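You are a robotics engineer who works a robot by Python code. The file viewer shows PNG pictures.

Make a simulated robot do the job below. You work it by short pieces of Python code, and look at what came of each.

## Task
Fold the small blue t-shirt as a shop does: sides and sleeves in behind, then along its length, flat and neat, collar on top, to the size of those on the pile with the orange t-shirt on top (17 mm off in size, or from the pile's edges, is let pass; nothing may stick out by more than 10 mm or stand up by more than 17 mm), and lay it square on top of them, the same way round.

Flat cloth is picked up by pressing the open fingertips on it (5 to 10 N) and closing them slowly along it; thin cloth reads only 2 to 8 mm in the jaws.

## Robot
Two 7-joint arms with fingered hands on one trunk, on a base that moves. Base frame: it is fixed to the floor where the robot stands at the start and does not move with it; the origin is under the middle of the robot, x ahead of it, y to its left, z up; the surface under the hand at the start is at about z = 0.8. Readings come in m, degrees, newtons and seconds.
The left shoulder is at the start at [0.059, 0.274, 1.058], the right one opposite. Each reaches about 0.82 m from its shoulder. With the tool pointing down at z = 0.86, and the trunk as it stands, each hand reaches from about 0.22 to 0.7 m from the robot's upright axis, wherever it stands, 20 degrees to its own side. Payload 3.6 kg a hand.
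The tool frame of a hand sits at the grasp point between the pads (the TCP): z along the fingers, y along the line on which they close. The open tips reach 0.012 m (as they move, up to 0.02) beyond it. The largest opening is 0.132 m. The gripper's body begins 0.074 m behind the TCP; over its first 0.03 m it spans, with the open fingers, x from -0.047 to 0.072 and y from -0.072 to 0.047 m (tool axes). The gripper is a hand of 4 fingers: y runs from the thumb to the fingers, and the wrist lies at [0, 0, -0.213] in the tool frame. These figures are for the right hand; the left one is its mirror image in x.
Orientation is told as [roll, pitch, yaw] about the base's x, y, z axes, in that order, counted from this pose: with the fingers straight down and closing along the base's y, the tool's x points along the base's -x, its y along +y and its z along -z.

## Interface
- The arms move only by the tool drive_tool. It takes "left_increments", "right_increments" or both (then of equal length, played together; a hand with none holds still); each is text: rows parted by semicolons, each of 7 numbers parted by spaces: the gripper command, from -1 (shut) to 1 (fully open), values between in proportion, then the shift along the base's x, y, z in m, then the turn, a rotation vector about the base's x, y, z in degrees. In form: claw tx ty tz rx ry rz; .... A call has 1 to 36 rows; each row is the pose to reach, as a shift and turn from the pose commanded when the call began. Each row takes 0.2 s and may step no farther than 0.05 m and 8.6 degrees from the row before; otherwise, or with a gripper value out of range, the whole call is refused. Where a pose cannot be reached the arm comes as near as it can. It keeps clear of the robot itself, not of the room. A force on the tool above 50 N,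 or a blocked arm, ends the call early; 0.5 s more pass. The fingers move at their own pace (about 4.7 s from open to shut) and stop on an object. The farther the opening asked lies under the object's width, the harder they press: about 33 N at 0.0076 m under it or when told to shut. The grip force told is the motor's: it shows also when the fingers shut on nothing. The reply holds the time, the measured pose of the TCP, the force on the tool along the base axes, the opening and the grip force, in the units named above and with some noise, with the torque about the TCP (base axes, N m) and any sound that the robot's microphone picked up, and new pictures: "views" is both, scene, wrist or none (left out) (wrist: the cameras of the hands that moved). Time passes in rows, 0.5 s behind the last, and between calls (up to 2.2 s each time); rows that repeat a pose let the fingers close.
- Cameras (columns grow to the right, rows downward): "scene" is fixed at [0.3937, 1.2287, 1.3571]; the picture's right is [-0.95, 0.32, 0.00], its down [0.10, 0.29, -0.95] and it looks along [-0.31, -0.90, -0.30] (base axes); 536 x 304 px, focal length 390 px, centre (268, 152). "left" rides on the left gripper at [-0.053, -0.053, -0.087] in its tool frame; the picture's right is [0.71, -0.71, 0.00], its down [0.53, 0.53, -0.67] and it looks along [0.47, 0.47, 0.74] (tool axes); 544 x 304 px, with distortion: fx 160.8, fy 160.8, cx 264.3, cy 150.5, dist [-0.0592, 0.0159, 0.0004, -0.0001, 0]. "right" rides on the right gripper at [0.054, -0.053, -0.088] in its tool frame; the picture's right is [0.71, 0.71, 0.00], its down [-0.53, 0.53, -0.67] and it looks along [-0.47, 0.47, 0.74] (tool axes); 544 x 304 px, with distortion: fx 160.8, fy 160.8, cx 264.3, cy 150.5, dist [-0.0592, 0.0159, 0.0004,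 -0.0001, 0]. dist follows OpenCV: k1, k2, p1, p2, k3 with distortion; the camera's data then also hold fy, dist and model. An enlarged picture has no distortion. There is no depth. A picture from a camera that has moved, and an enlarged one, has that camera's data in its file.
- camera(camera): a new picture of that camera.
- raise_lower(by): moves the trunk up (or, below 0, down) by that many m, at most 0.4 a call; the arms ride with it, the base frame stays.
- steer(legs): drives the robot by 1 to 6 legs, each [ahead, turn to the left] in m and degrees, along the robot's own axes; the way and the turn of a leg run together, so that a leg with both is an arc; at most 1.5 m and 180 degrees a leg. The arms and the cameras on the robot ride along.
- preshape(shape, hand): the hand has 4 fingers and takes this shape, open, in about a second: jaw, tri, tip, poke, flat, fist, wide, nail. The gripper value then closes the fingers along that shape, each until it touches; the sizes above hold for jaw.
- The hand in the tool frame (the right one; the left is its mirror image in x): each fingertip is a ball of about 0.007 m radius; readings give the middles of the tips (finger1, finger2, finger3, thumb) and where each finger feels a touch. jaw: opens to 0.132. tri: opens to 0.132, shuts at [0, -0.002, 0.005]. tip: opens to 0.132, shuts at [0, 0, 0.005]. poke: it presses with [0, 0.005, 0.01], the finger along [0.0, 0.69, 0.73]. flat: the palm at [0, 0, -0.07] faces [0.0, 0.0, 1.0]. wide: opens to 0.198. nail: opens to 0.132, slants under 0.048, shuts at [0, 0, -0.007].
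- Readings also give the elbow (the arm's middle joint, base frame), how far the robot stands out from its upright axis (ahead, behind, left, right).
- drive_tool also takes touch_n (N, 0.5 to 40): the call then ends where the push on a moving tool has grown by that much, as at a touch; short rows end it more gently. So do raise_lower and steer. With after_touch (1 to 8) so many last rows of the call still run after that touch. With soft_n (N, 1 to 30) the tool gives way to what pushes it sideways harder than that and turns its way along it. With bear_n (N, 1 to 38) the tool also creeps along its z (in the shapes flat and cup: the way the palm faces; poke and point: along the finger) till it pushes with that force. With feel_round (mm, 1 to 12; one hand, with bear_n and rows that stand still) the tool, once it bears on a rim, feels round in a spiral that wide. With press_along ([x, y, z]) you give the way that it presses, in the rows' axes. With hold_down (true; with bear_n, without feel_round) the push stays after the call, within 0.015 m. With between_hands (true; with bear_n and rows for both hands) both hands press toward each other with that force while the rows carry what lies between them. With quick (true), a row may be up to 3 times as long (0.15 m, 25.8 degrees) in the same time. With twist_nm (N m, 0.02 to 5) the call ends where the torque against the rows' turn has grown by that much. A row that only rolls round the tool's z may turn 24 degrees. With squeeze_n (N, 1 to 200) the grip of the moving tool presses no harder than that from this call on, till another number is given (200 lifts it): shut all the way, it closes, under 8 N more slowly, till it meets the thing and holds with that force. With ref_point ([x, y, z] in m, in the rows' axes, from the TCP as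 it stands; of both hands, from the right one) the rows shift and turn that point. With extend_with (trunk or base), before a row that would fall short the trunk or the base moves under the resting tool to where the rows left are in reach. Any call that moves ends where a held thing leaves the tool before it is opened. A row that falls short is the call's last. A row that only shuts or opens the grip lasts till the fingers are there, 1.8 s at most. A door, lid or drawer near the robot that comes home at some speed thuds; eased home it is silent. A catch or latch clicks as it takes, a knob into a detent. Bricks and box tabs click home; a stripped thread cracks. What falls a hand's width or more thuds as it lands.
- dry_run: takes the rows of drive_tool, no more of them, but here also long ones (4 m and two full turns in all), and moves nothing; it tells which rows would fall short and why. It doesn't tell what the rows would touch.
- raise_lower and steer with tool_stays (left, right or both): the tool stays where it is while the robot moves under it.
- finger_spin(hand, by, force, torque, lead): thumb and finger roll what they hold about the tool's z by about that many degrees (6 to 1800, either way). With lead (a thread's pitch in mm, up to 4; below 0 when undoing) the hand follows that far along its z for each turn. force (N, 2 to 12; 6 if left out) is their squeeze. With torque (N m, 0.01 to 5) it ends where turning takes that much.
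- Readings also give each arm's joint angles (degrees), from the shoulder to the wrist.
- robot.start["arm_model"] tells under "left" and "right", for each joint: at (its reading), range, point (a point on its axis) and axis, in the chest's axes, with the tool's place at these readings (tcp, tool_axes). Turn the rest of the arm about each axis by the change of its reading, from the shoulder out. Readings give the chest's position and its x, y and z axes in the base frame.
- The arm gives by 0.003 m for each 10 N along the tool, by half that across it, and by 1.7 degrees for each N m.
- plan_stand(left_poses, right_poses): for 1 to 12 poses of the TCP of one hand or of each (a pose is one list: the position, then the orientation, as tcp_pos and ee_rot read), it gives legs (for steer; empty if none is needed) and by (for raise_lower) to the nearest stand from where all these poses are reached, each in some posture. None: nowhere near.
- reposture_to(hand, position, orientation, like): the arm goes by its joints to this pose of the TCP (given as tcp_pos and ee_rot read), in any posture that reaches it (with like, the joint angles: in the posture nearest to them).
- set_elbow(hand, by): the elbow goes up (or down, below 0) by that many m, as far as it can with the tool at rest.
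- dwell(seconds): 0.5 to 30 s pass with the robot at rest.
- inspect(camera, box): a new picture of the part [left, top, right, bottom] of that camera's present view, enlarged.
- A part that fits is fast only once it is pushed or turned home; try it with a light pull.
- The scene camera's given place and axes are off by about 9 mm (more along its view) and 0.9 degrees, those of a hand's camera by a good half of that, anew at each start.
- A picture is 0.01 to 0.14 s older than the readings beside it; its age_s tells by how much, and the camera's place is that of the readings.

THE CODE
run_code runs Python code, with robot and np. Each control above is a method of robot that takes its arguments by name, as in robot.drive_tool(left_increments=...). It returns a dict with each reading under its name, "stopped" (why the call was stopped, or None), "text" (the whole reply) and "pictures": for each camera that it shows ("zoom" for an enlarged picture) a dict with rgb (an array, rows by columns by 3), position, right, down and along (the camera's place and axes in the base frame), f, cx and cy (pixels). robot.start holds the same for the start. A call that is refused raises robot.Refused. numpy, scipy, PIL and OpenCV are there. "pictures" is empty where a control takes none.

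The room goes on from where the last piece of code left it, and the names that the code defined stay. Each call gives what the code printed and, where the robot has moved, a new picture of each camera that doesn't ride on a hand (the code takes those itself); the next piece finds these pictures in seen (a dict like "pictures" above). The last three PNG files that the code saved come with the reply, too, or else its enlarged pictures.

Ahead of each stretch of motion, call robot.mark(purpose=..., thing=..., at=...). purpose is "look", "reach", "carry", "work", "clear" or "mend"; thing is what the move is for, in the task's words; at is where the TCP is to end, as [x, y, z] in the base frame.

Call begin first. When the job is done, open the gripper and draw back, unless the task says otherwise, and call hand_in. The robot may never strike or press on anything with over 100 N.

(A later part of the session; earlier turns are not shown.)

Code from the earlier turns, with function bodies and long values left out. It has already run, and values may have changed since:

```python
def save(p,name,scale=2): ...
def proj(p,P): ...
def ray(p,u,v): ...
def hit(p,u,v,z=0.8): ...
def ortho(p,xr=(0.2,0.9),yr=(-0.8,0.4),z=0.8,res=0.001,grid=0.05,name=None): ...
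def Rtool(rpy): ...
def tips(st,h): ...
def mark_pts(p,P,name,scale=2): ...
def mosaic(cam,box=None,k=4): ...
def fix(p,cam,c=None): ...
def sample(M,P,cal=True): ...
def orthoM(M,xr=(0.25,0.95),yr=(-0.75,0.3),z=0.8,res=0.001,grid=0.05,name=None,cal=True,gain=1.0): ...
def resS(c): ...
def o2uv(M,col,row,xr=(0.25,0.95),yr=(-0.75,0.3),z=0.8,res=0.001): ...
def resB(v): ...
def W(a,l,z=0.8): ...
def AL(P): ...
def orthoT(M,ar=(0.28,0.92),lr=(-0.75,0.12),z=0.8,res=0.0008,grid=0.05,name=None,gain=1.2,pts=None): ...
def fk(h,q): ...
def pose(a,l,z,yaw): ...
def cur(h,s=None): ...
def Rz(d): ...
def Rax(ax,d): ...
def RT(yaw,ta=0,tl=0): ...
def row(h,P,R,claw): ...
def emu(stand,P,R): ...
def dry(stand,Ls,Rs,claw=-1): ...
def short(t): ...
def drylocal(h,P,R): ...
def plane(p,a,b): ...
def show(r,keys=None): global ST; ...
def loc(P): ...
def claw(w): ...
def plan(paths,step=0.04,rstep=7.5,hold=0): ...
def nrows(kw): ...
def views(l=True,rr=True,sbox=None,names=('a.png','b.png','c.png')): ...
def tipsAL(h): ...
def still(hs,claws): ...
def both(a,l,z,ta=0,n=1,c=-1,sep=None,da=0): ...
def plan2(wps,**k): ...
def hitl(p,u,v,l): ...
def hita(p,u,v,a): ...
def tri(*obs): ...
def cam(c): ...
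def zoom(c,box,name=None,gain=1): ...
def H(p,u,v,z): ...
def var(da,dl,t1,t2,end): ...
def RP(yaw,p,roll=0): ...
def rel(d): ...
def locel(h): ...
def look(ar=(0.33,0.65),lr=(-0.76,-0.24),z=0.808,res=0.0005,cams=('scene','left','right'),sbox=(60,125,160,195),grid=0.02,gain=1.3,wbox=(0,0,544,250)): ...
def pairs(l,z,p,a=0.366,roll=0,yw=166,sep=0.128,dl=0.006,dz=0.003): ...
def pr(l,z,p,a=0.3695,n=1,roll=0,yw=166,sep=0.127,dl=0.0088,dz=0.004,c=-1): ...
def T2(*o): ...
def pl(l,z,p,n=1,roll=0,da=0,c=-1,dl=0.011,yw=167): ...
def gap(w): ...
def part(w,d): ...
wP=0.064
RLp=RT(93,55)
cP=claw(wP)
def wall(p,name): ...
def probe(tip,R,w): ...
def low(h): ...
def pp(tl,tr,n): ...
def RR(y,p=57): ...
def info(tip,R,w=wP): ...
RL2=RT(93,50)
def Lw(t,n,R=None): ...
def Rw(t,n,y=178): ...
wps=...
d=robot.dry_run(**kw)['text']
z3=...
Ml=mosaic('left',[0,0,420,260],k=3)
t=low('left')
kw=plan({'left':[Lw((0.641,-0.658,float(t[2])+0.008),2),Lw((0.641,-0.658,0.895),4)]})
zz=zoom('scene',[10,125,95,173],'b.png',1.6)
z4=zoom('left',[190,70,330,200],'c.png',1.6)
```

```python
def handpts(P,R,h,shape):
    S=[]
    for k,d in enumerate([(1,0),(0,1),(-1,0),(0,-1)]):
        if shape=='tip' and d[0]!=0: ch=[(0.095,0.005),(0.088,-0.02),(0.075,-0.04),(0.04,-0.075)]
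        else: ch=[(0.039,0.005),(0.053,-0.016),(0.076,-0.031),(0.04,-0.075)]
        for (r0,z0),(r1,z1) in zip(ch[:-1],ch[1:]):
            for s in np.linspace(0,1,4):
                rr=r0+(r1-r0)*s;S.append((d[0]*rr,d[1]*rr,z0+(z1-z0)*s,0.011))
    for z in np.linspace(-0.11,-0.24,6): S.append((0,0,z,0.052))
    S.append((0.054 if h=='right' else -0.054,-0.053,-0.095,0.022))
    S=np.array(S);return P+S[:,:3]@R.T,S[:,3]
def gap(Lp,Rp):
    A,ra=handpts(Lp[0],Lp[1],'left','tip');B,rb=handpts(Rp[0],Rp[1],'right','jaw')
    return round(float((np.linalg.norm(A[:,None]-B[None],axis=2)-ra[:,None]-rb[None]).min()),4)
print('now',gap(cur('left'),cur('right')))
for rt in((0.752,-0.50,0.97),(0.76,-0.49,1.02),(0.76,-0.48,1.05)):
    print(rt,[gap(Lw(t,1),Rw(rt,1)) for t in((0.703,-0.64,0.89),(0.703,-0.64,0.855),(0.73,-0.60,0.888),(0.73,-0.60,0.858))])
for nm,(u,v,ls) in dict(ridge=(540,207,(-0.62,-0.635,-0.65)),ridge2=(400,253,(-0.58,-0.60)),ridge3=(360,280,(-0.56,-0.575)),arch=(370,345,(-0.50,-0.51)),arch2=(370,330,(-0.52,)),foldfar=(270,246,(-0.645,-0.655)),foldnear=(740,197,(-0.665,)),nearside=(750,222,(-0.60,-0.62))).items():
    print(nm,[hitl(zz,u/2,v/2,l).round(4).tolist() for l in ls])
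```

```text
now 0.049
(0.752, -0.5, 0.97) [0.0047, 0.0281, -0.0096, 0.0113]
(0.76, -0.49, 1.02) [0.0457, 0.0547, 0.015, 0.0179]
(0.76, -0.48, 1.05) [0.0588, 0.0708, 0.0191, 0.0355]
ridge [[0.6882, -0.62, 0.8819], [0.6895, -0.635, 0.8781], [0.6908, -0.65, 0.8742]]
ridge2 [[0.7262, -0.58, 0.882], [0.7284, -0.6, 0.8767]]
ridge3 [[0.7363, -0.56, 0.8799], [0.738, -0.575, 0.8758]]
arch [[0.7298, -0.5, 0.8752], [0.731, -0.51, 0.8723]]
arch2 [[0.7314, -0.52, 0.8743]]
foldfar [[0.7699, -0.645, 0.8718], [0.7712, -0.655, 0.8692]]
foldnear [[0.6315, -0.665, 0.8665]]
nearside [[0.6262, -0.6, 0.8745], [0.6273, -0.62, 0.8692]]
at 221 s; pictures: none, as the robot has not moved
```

```python
wps=[(Lw((0.660,-0.651,0.895),3),Rw((0.757,-0.494,1.0),3)),(Lw((0.703,-0.637,0.889),3),Rw((0.76,-0.49,1.025),3))]
kw=plan2(wps)
d=robot.dry_run(**kw)['text'];print(short(d))
if 'every row is in reach' in d:
    robot.mark(purpose='work',thing='small blue t-shirt',at=[float(x) for x in probe((0.701,-0.638,0.852),RL2,wP)[0]])
    r=show(robot.drive_tool(**kw))
    kw=plan({'left':[Lw((0.703,-0.637,0.874),3),Lw((0.702,-0.638,0.860),5),Lw((0.701,-0.638,0.840),16)]})
    r=show(robot.drive_tool(touch_n=5,**kw))
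    t=low('left');print(t)
    zz1=zoom('scene',[10,125,95,173],'a.png',1.6)
    kw=plan({'left':[Lw((0.701,-0.638,float(t[2])+0.008),2),Lw((0.698,-0.636,0.892),4)]})
    r=show(robot.drive_tool(**kw))
    zz=zoom('scene',[10,125,95,173],'b.png',1.6)
    z3=zoom('left',[60,0,440,280],'c.png',1.6)
```

```text
every row is in reach
t=222.8 stopped=None
left alz=[ 0.7239 -0.6345  0.9212] rot=[-49.8, 2.4, 98.4] F(alz)=[1.7 0.7 0.5] w=0.0633 ff=0.1
right alz=[ 0.7603 -0.4731  1.0604] rot=[0.6, -57.1, 94.3] F(alz)=[-0.9 -0.4 -0.3] w=0.0633 ff=0.0
base a,l,psi=[ 0.2897 -1.0423] 57.2 chest z 1.085
left joints allow a turn about the tool's z of: [200.0, -180.0]
right joints allow a turn about the tool's z of: [280.0, -100.0]
t=227.6 stopped=stopped in row 22 (left hand): the force on the tool changed by as much as was asked; the commanded pose now lies on the row's line, as far along as the tool got
left alz=[ 0.7225 -0.6362  0.8821] rot=[-49.9, 2.0, 98.4] F(alz)=[2.7 0.7 3.9] w=0.0623 ff=0.0
right alz=[ 0.7606 -0.4734  1.0603] rot=[0.5, -57.1, 94.3] F(alz)=[-0.7 -0.5 -0.3] w=0.0633 ff=0.0
base a,l,psi=[ 0.2897 -1.0422] 57.2 chest z 1.085
left joints allow a turn about the tool's z of: [290.0, -180.0]
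stopped in row 22 (left hand): the force on the tool changed by as much as was asked; the commanded pose now lies on the row's line, as far along as the tool got
[ 0.7021 -0.6385  0.8492]
t=230.2 stopped=None
left alz=[ 0.7186 -0.6341  0.9222] rot=[-50.4, 2.3, 98.4] F(alz)=[1.9 0.9 0.4] w=0.0637 ff=0.0
right alz=[ 0.7607 -0.4733  1.0602] rot=[0.5, -57.1, 94.3] F(alz)=[-0.9 -0.5 -0.3] w=0.0633 ff=0.0
base a,l,psi=[ 0.2897 -1.0422] 57.2 chest z 1.085
left joints allow a turn about the tool's z of: [200.0, -180.0]
at 230 s; pictures: scene, a.png, b.png, c.png
```

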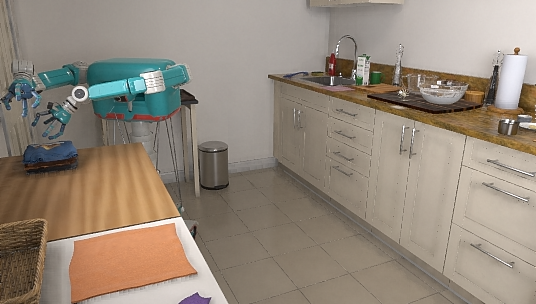

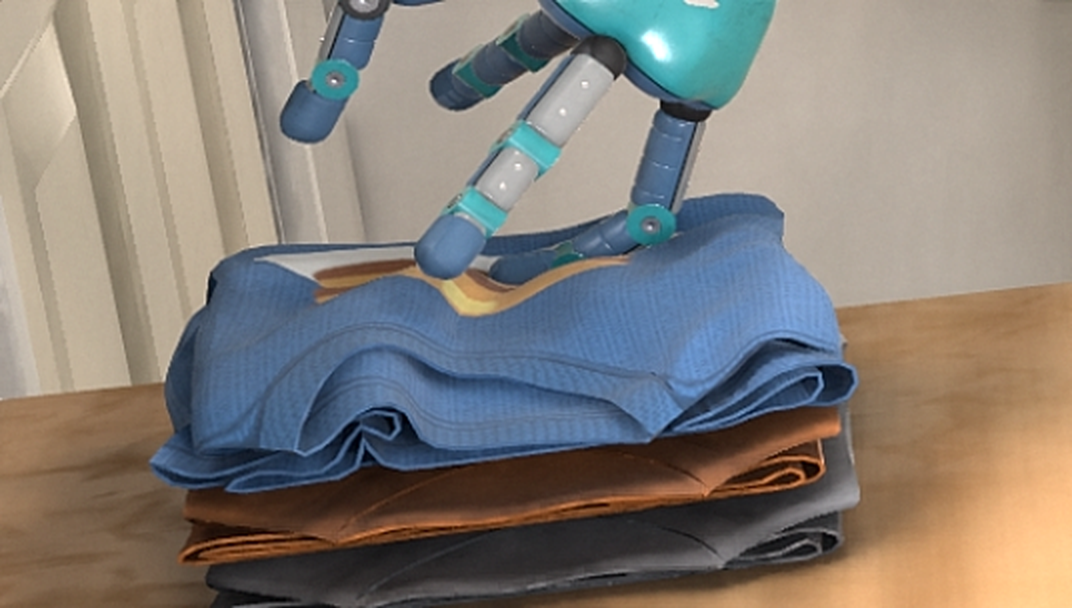

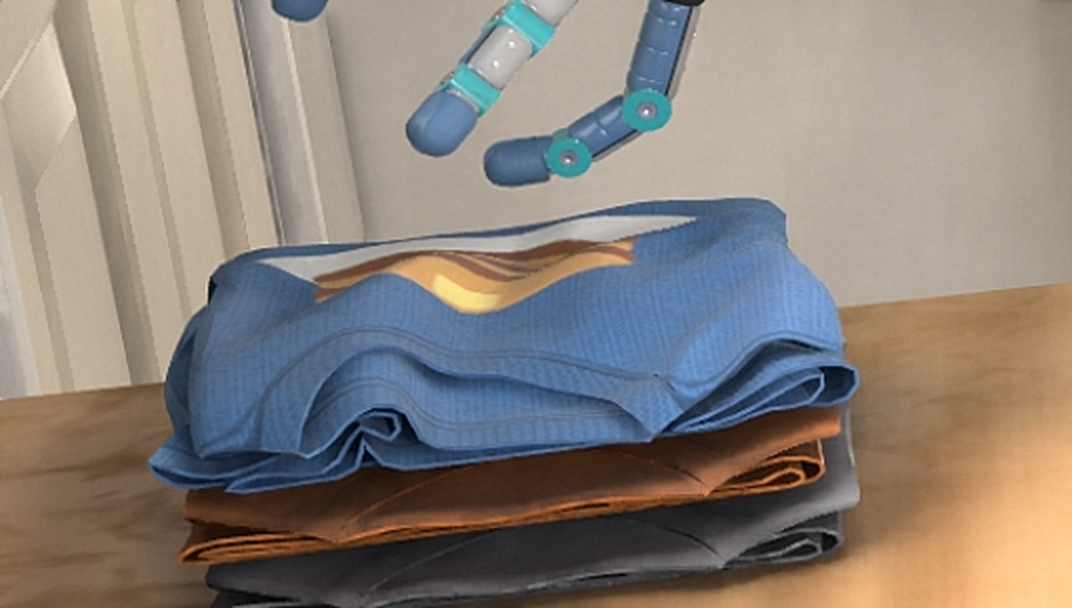

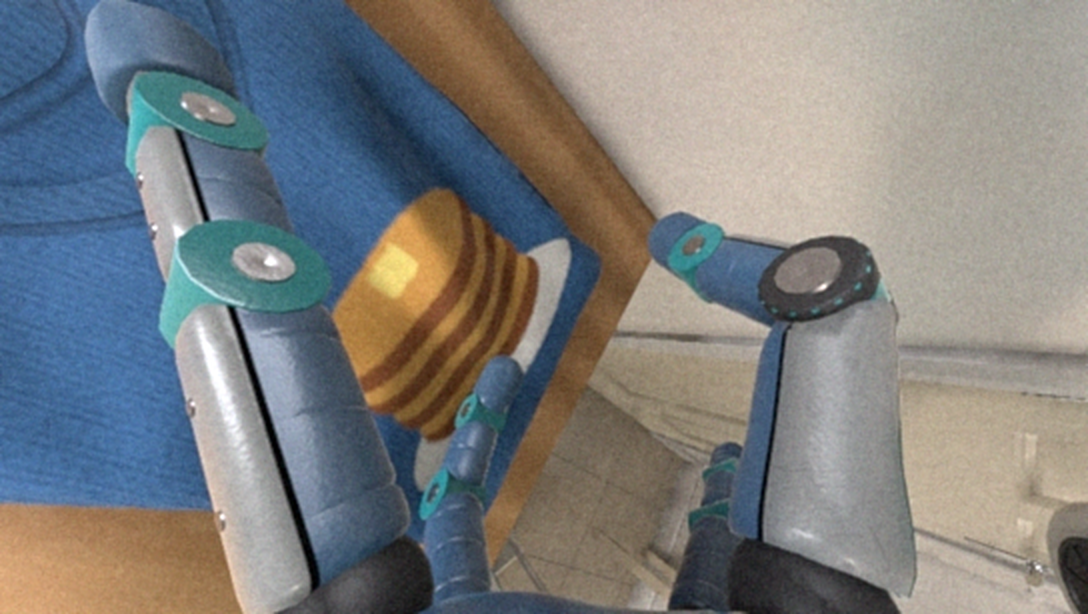

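```python
wps=[(Lw((0.63,-0.60,0.90),4),Rw((0.757,-0.495,1.015),4)),(Lw((0.565,-0.53,0.893),4,RT(93,53)),Rw((0.745,-0.53,0.96),4)),(Lw((0.545,-0.495,0.872),4,RLp),Rw((0.732,-0.565,0.893),4,180))]
prev=(cur('left'),cur('right'))
for w in wps:
    print([gap((prev[0][0]+(w[0][0]-prev[0][0])*s,w[0][1]),(prev[1][0]+(w[1][0]-prev[1][0])*s,w[1][1])) for s in (0.25,0.5,0.75,1)]);prev=w
kw=plan2(wps)
d=robot.dry_run(**kw)['text'];print(short(d))
if 'every row is in reach' in d:
    robot.mark(purpose='work',thing='small blue t-shirt',at=[float(x) for x in probe((0.729,-0.565,0.856),RR(180),wP)[0]])
    r=show(robot.drive_tool(**kw));print(AL(r['right_elbow']))
    kw=plan({'right':[Rw((0.732,-0.565,0.878),3,180),Rw((0.730,-0.565,0.864),5,180),Rw((0.728,-0.565,0.846),15,180)]})
    r=show(robot.drive_tool(touch_n=4,**kw))
    t=low('right');print(t)
    zz1=zoom('scene',[10,135,95,183],'a.png',1.6)
    kw=plan({'right':[Rw((0.729,-0.565,float(t[2])+0.008),2,180),Rw((0.732,-0.555,0.893),3,180),Rw((0.735,-0.505,0.902),3,180)]})
    r=show(robot.drive_tool(**kw))
    zz=zoom('scene',[10,135,95,183],'b.png',1.6)
    z3=zoom('left',[200,0,380,200],'c.png',1.6)
```

```text
[0.0557, 0.0514, 0.0509, 0.0549]
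[0.0593, 0.04, 0.0327, 0.0428]
[0.0543, 0.0632, 0.0723, 0.0726]
every row is in reach
t=233.7 stopped=None
left alz=[ 0.5637 -0.4927  0.9071] rot=[-54.9, 2.5, 98.3] F(alz)=[2.1 0.7 0.1] w=0.0637 ff=0.0
right alz=[ 0.7325 -0.5473  0.9292] rot=[0.5, -56.9, 96.1] F(alz)=[-0.8 -0.5  0. ] w=0.0633 ff=0.0
base a,l,psi=[ 0.2897 -1.0423] 57.2 chest z 1.087
left joints allow a turn about the tool's z of: [160.0, -310.0]
right joints allow a turn about the tool's z of: [210.0, -260.0]
[ 0.80071043 -1.00117872  0.9869    ]
t=237.8 stopped=stopped in row 18 (right hand): the force on the tool changed by as much as was asked; the commanded pose now lies on the row's line, as far along as the tool got
left alz=[ 0.5636 -0.493   0.9072] rot=[-54.9, 2.5, 98.3] F(alz)=[2.2 0.7 0.3] w=0.0637 ff=0.0
right alz=[ 0.729  -0.5484  0.8928] rot=[-0.9, -56.9, 97.3] F(alz)=[-0.  -0.4  2.8] w=0.0633 ff=0.1
base a,l,psi=[ 0.2897 -1.0422] 57.2 chest z 1.087
right joints allow a turn about the tool's z of: [190.0, -260.0]
stopped in row 18 (right hand): the force on the tool changed by as much as was asked; the commanded pose now lies on the row's line, as far along as the tool got
[ 0.7301 -0.5645  0.8582]
t=240.8 stopped=None
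left alz=[ 0.5638 -0.4927  0.9072] rot=[-54.9, 2.5, 98.3] F(alz)=[2.  0.7 0.4] w=0.0637 ff=0.0
right alz=[ 0.7353 -0.4882  0.935 ] rot=[0.1, -57.2, 96.4] F(alz)=[-0.8 -0.7 -0.2] w=0.0633 ff=0.1
base a,l,psi=[ 0.2897 -1.0422] 57.2 chest z 1.087
right joints allow a turn about the tool's z of: [230.0, -300.0]
at 241 s; pictures: scene, a.png, b.png, c.png
```

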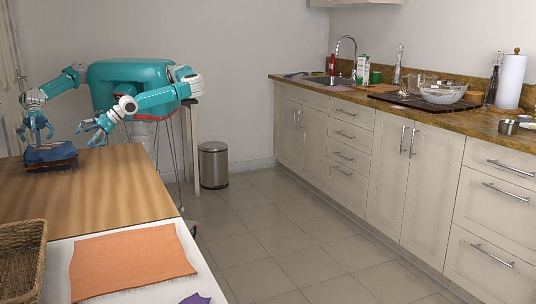

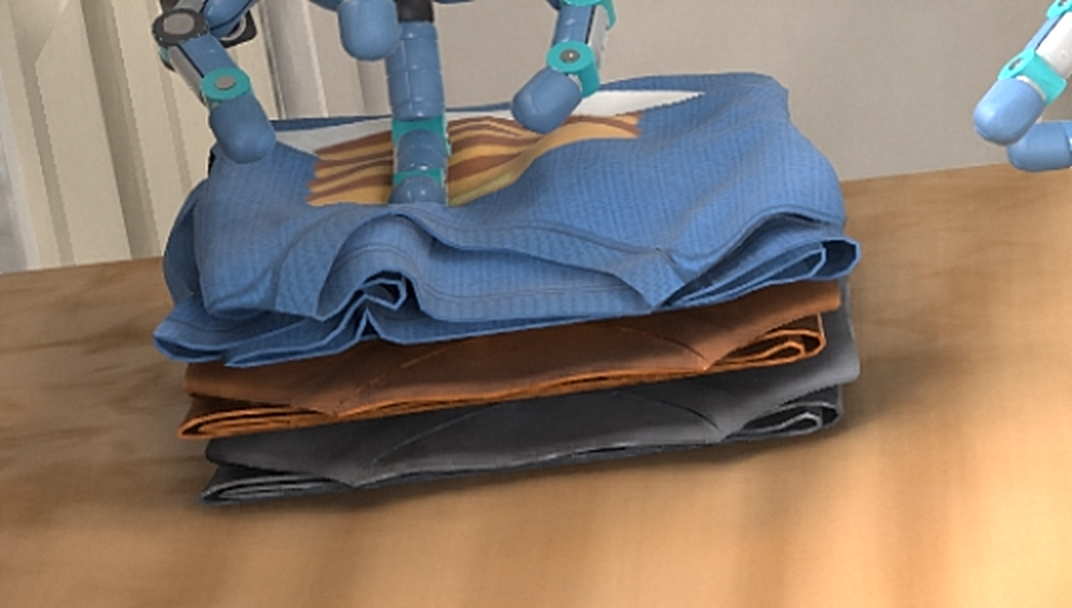

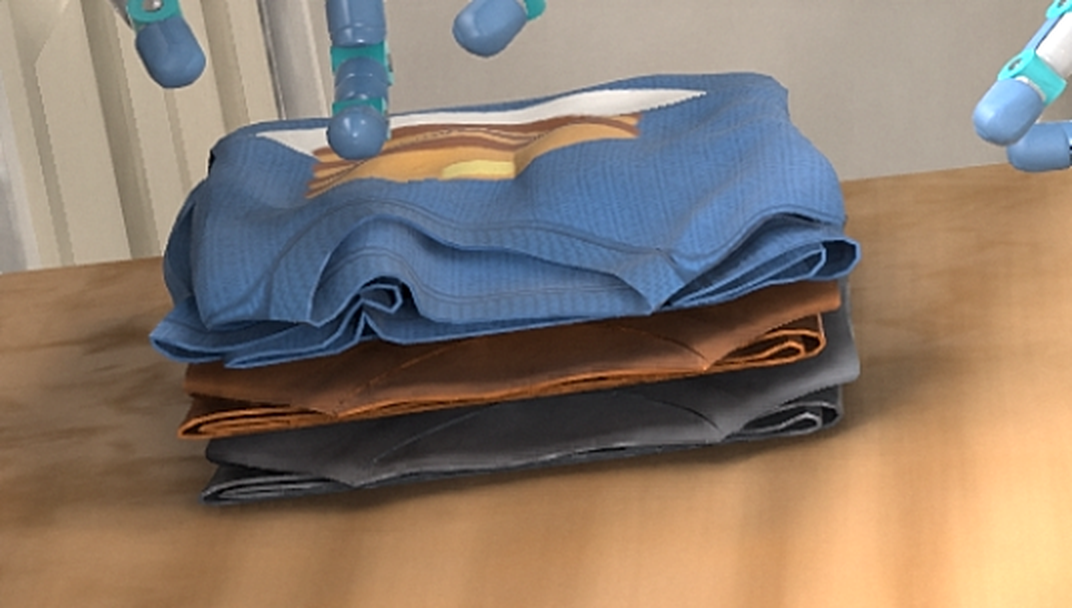

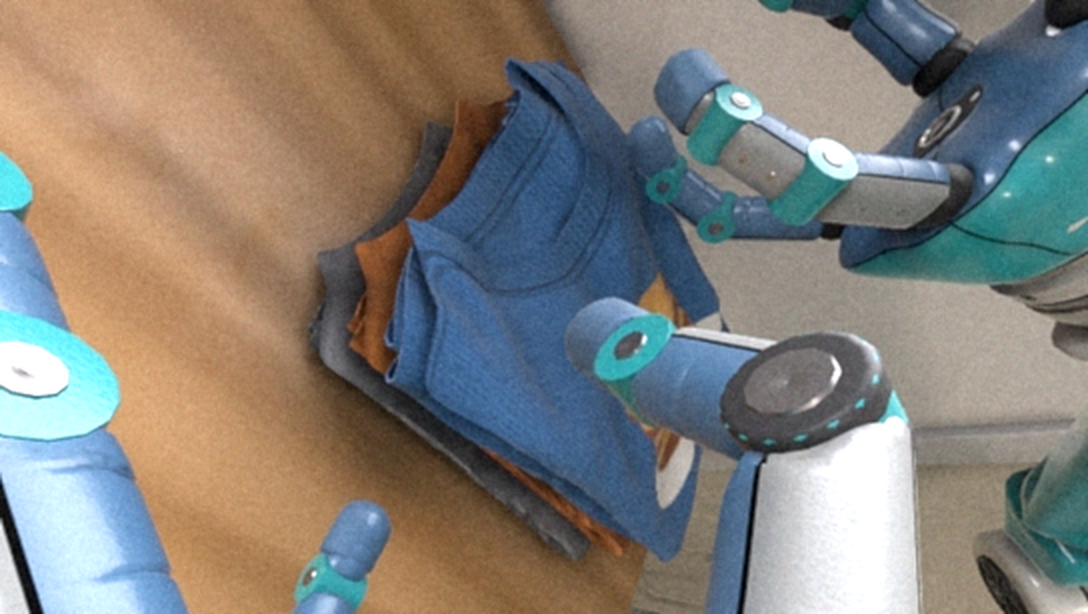

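```python
z6=zoom('right',[330,60,480,230],'a.png',2.4)
z7=zoom('left',[235,20,335,110],'b.png',1.7)
z8=zoom('scene',[26,146,56,166],'c.png',1.7)
for l in(-0.49,-0.50,-0.51): print(hitl(zz,380/2,213/2,l).round(4))
print('finger',hitl(zz,360/2,132/2,-0.505).round(4),low('right'))
```

```text
[ 0.7257 -0.49    0.8795]
[ 0.7269 -0.5     0.8767]
[ 0.728  -0.51    0.8739]
finger [ 0.7287 -0.505   0.9016] [ 0.7353 -0.5045  0.8986]
at 241 s; pictures: a.png, b.png, c.png
```

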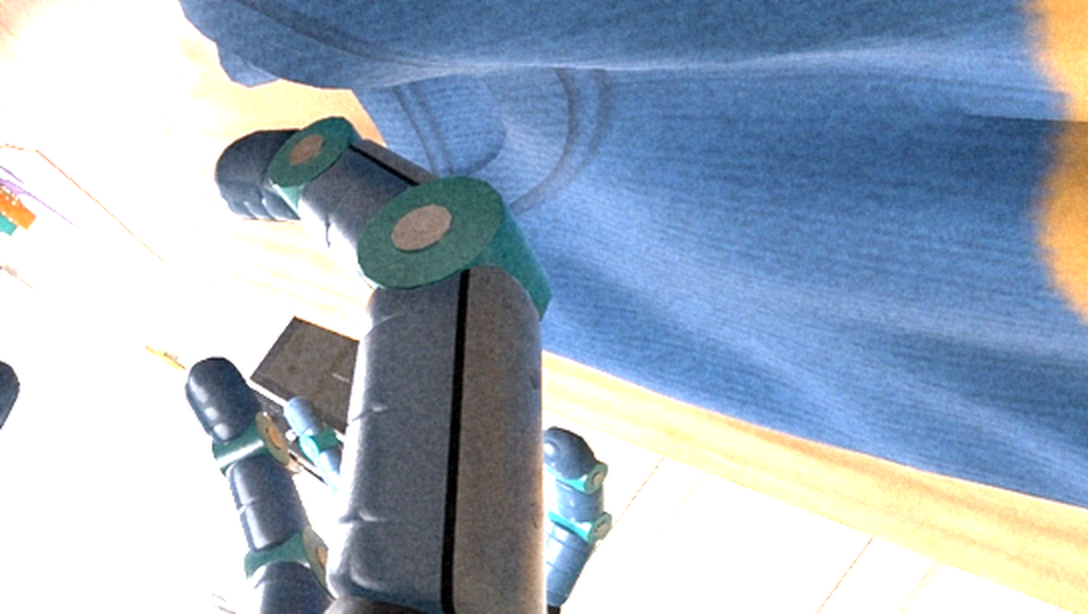

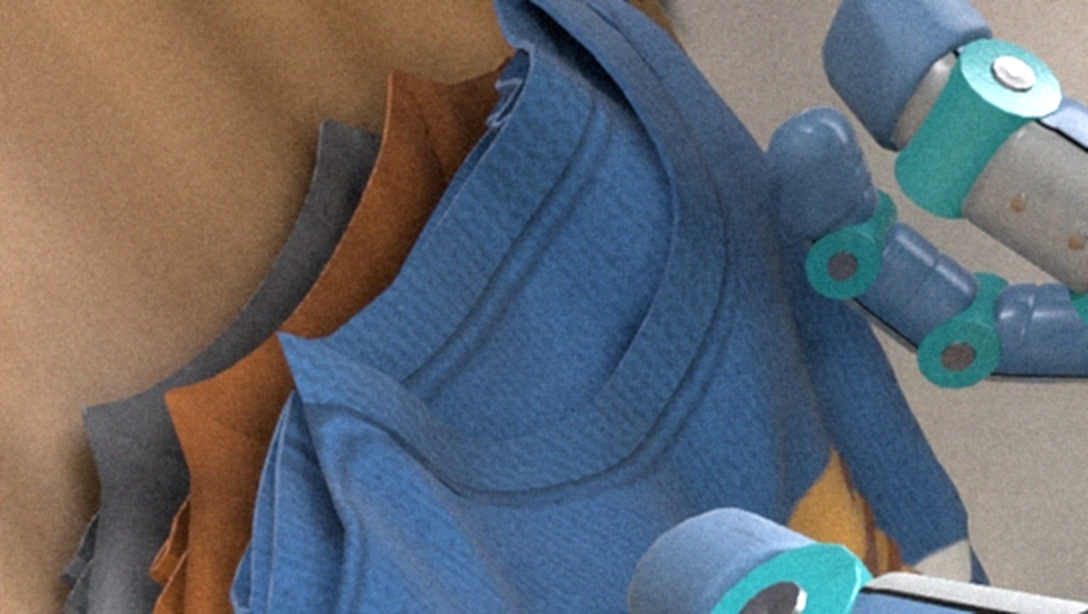

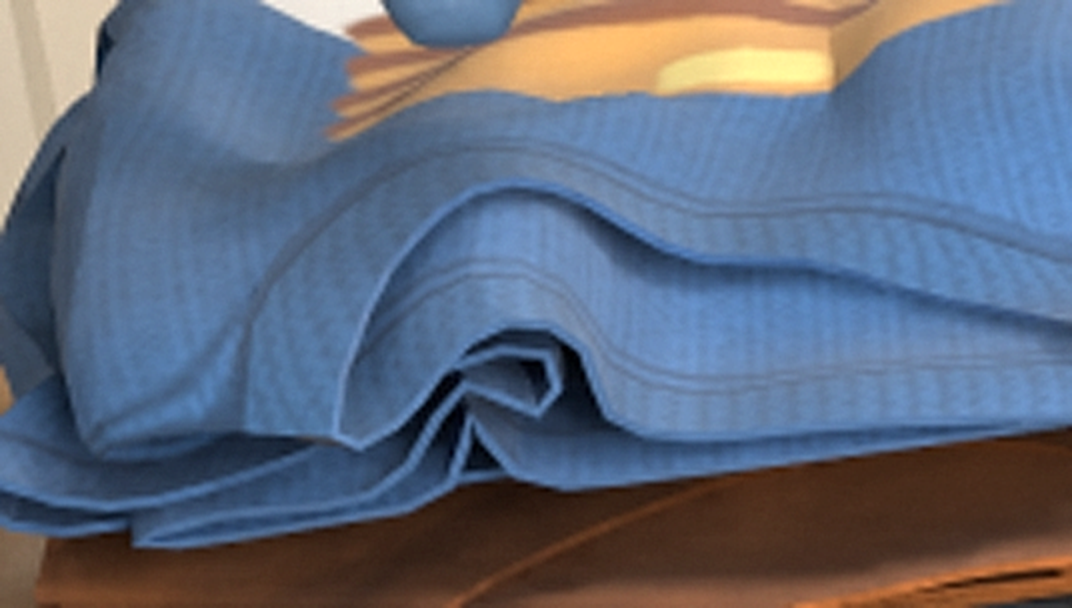

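```python
print(T2((z8,520,185),(z7,668,175)))
robot.mark(purpose='work',thing='small blue t-shirt',at=[float(x) for x in probe((0.731,-0.479,0.858),RR(180),wP)[0]])
kw=plan({'right':[Rw((0.736,-0.482,0.888),3,180),Rw((0.736,-0.479,0.875),3,180),Rw((0.732,-0.479,0.863),7,180),Rw((0.730,-0.479,0.846),15,180)]})
r=show(robot.drive_tool(touch_n=4,**kw))
t=low('right');print(t)
zz1=zoom('scene',[10,135,95,183],'a.png',1.6)
z8=zoom('scene',[20,148,56,168],'b.png',1.7)
```

```text
(array([ 0.7245, -0.4952,  0.8748]), [0.0021, 0.0021])
t=246.1 stopped=stopped in row 22 (right hand): the force on the tool changed by as much as was asked; the commanded pose now lies on the row's line, as far along as the tool got
left alz=[ 0.5635 -0.493   0.9073] rot=[-54.9, 2.5, 98.3] F(alz)=[1.9 0.8 0.2] w=0.0637 ff=0.1
right alz=[ 0.731  -0.462   0.8935] rot=[0.0, -57.1, 96.6] F(alz)=[-0.4 -0.4  3.2] w=0.0633 ff=0.1
base a,l,psi=[ 0.2897 -1.0422] 57.2 chest z 1.087
right joints allow a turn about the tool's z of: [230.0, -310.0]
stopped in row 22 (right hand): the force on the tool changed by as much as was asked; the commanded pose now lies on the row's line, as far along as the tool got
[ 0.7318 -0.4789  0.8589]
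at 246 s; pictures: scene, a.png, b.png
```

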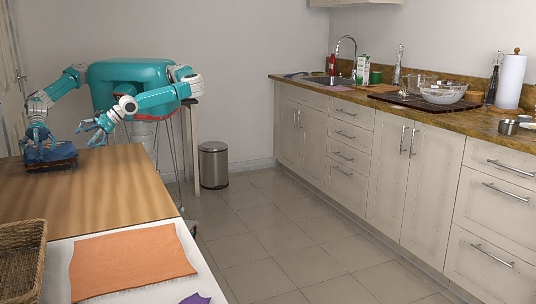

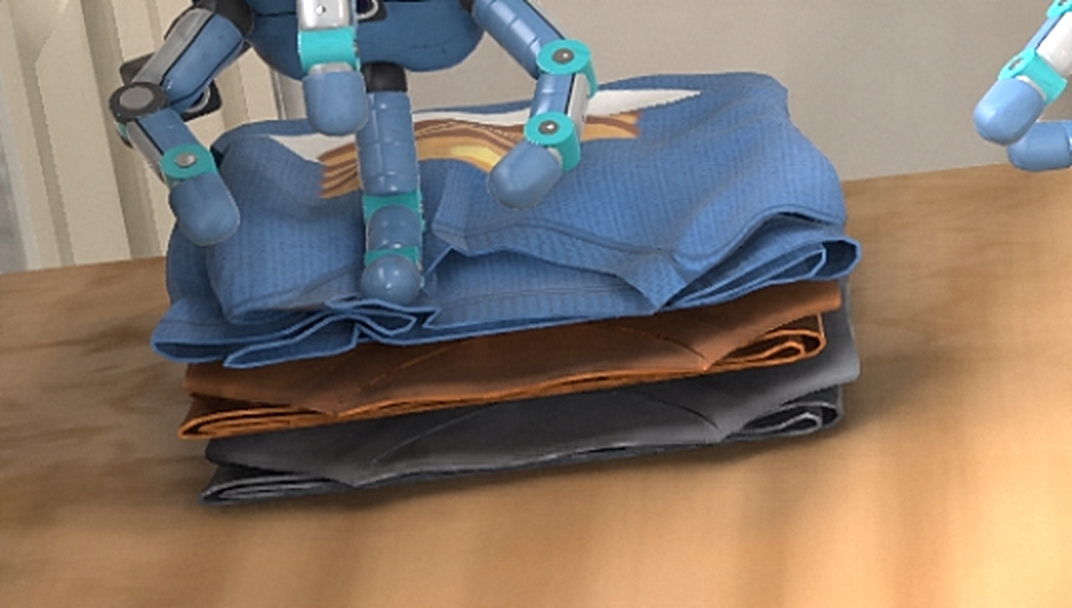

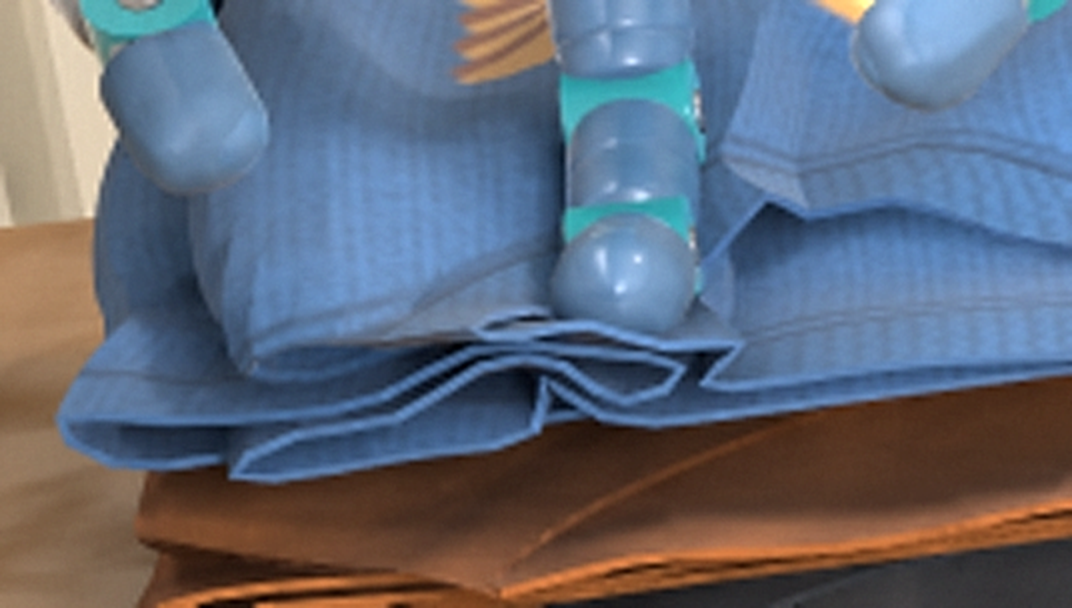

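```python
kw=plan({'right':[Rw((0.733,-0.479,0.863),2,180),Rw((0.739,-0.479,0.867),3,180),Rw((0.741,-0.48,0.88),2,180),Rw((0.743,-0.49,0.905),3,180)]})
robot.mark(purpose='work',thing='small blue t-shirt',at=[float(x) for x in probe((0.743,-0.49,0.905),RR(180),wP)[0]])
r=show(robot.drive_tool(**kw))
zz=zoom('scene',[10,135,95,183],'a.png',1.6)
z8=zoom('scene',[20,148,56,168],'b.png',1.7)
z3=zoom('left',[200,0,380,200],'c.png',1.6)
```

```text
t=248.6 stopped=None
left alz=[ 0.5637 -0.4927  0.9071] rot=[-54.9, 2.5, 98.3] F(alz)=[1.9 0.7 0.1] w=0.0637 ff=0.1
right alz=[ 0.7431 -0.4729  0.9396] rot=[0.3, -57.0, 96.4] F(alz)=[-0.8 -0.3  0. ] w=0.0633 ff=0.0
base a,l,psi=[ 0.2897 -1.0422] 57.2 chest z 1.087
right joints allow a turn about the tool's z of: [250.0, -110.0]
at 249 s; pictures: scene, a.png, b.png, c.png
```

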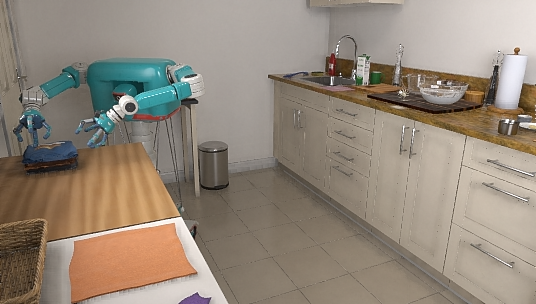

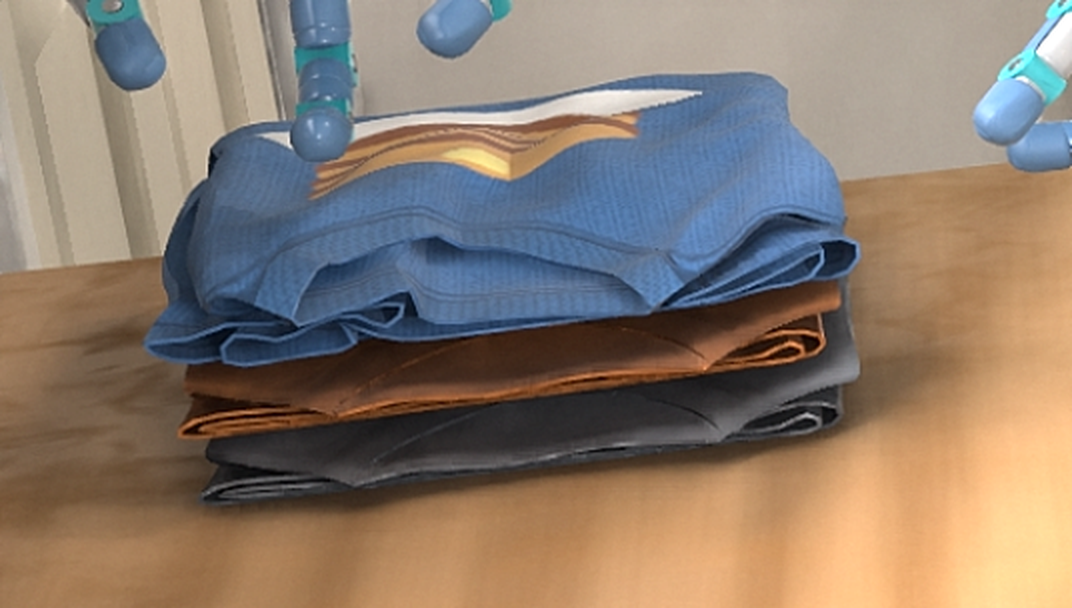

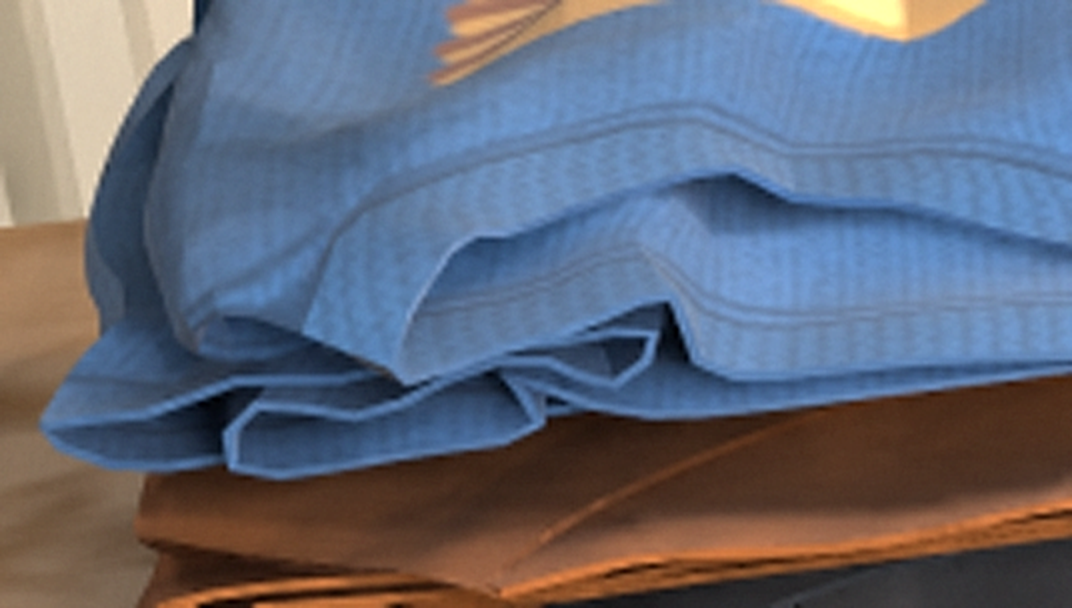

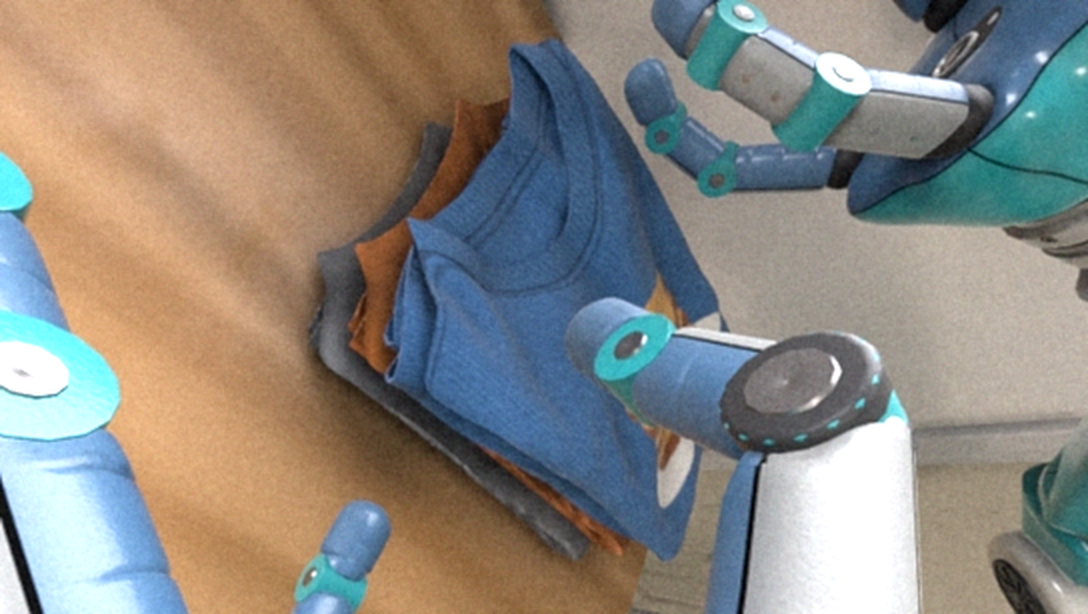

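```python
Ml=mosaic('left',[180,0,400,220],k=3)
orthoT(Ml,ar=(0.56,0.72),lr=(-0.70,-0.43),z=0.852,res=0.00028,grid=0.01,gain=1.7,name='a.png')
z7=zoom('left',[235,75,315,150],'b.png',1.7)
z9=zoom('scene',[55,145,87,165],'c.png',1.7)
print(AL(z7['position']))
```

```text
[ 0.52286243 -0.43790363  0.9942102 ]
at 249 s; pictures: a.png, b.png, c.png
```

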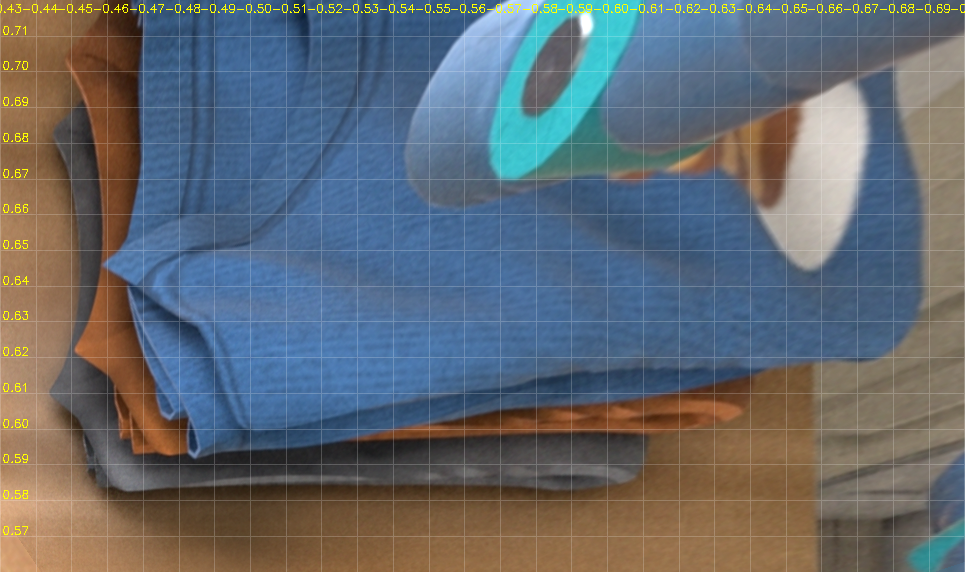

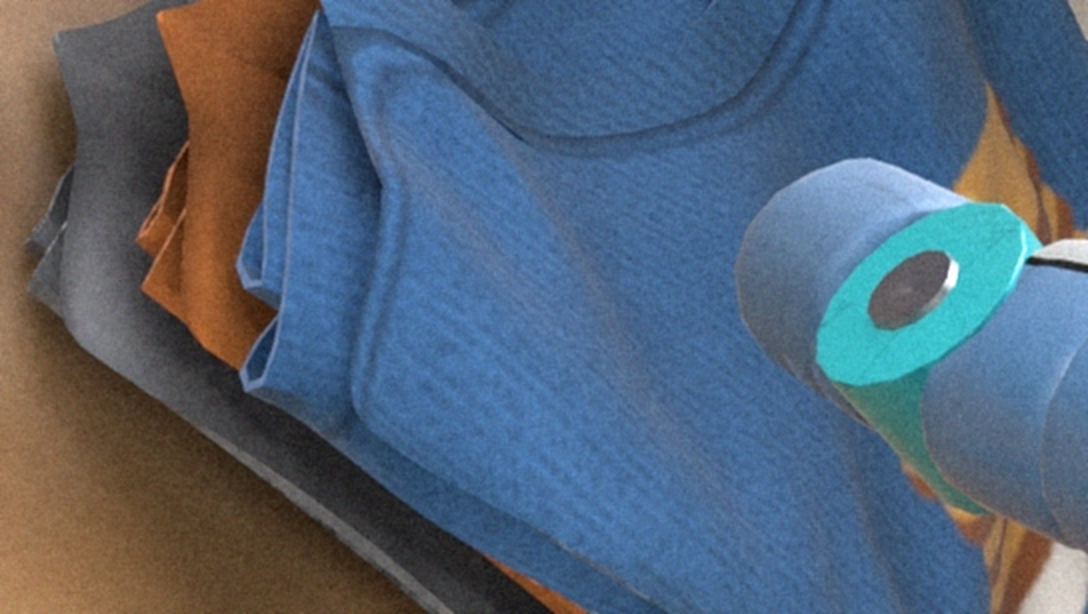

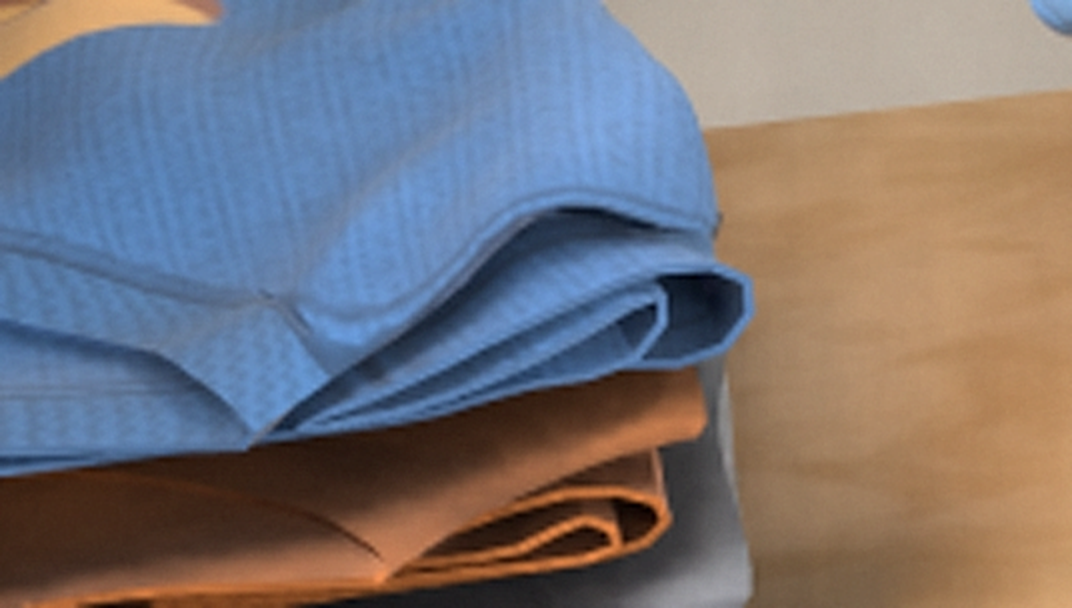

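```python
for s in (8,-8):
    R=RL2@Rz(s);P,_=probe((0.617,-0.483,0.847),R,wP)
    print(s,[AL(P+R@np.array(o)).round(3) for o in[(0.095,0,.005),(-0.095,0,.005),(0,.039,.005),(0,-.039,.005)]])
best=max((8,-8),key=lambda s:min([(AL(probe((0.617,-0.483,0.847),RL2@Rz(s),wP)[0]+(RL2@Rz(s))@np.array(o))) for o in[(0.095,0,.005),(-0.095,0,.005)]],key=lambda p:p[1])[2])
RL3=RL2@Rz(best);print(best)
print(gap(Lw((0.64,-0.48,0.875),1,RL3),cur('right')),gap(Lw((0.64,-0.48,0.875),1,RL3),Rw((0.775,-0.49,0.91),1,176)))
```

```text
8 [array([ 0.637, -0.581,  0.87 ]), array([ 0.647, -0.392,  0.883]), array([ 0.617, -0.483,  0.847]), array([ 0.667, -0.49 ,  0.907])]
-8 [array([ 0.653, -0.569,  0.89 ]), array([ 0.63 , -0.382,  0.862]), array([ 0.617, -0.483,  0.847]), array([ 0.666, -0.468,  0.906])]
-8
-0.0063 0.0136
at 249 s; pictures: none, as the robot has not moved
```

```python
wps=[(Lw((0.575,-0.489,0.877),3,RT(93,53)@Rz(-4)),Rw((0.752,-0.49,0.96),3)),(Lw((0.615,-0.483,0.874),3,RL3),Rw((0.758,-0.49,1.02),3)),(Lw((0.616,-0.483,0.864),2,RL3),Rw((0.758,-0.49,1.03),2))]
prev=(cur('left'),cur('right'))
for w in wps:
    print([gap((prev[0][0]+(w[0][0]-prev[0][0])*s,w[0][1]),(prev[1][0]+(w[1][0]-prev[1][0])*s,w[1][1])) for s in (0.25,0.5,0.75,1)]);prev=w
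print(gap(Lw((0.64,-0.48,0.875),1,RL3),wps[-1][1]))
kw=plan2(wps)
d=robot.dry_run(**kw)['text'];print(short(d))
if 'every row is in reach' in d:
    robot.mark(purpose='mend',thing='small blue t-shirt',at=[float(x) for x in probe((0.617,-0.483,0.847),RL3,wP)[0]])
    r=show(robot.drive_tool(**kw))
    kw=plan({'left':[Lw((0.617,-0.483,0.855),4,RL3),Lw((0.618,-0.483,0.839),20,RL3)]})
    r=show(robot.drive_tool(touch_n=1.3,**kw))
    print(low('left'))
    zz=zoom('scene',[10,135,95,183],'a.png',1.6)
    z7=zoom('left',[180,70,330,200],'b.png',1.7)
    z9=zoom('scene',[55,145,87,165],'c.png',1.7)
```

```text
[0.0563, 0.0515, 0.0475, 0.0462]
[0.0473, 0.0535, 0.0629, 0.0696]
[0.0733, 0.077, 0.0809, 0.0849]
0.064
every row is in reach
t=250.6 stopped=None
left alz=[ 0.6364 -0.4752  0.897 ] rot=[-49.6, 8.5, 103.7] F(alz)=[2.3 1.4 0.6] w=0.0637 ff=0.1
right alz=[ 0.7584 -0.4727  1.0656] rot=[0.6, -57.0, 93.8] F(alz)=[-0.9 -0.7 -0.3] w=0.0633 ff=0.0
base a,l,psi=[ 0.2897 -1.0422] 57.2 chest z 1.087
left joints allow a turn about the tool's z of: [160.0, -260.0]
right joints allow a turn about the tool's z of: [280.0, -100.0]
t=254.1 stopped=stopped in row 15 (left hand): the force on the tool changed by as much as was asked; the commanded pose now lies on the row's line, as far along as the tool got
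left alz=[ 0.6386 -0.4755  0.8801] rot=[-49.6, 8.5, 103.7] F(alz)=[1.6 1.2 1. ] w=0.0633 ff=0.1
right alz=[ 0.7589 -0.4727  1.065 ] rot=[-0.2, -56.7, 94.4] F(alz)=[-0.8 -0.9  0. ] w=0.0633 ff=0.1
base a,l,psi=[ 0.2897 -1.0422] 57.2 chest z 1.087
left joints allow a turn about the tool's z of: [160.0, -260.0]
stopped in row 15 (left hand): the force on the tool changed by as much as was asked; the commanded pose now lies on the row's line, as far along as the tool got
[ 0.618  -0.4822  0.8476]
at 254 s; pictures: scene, a.png, b.png, c.png
```

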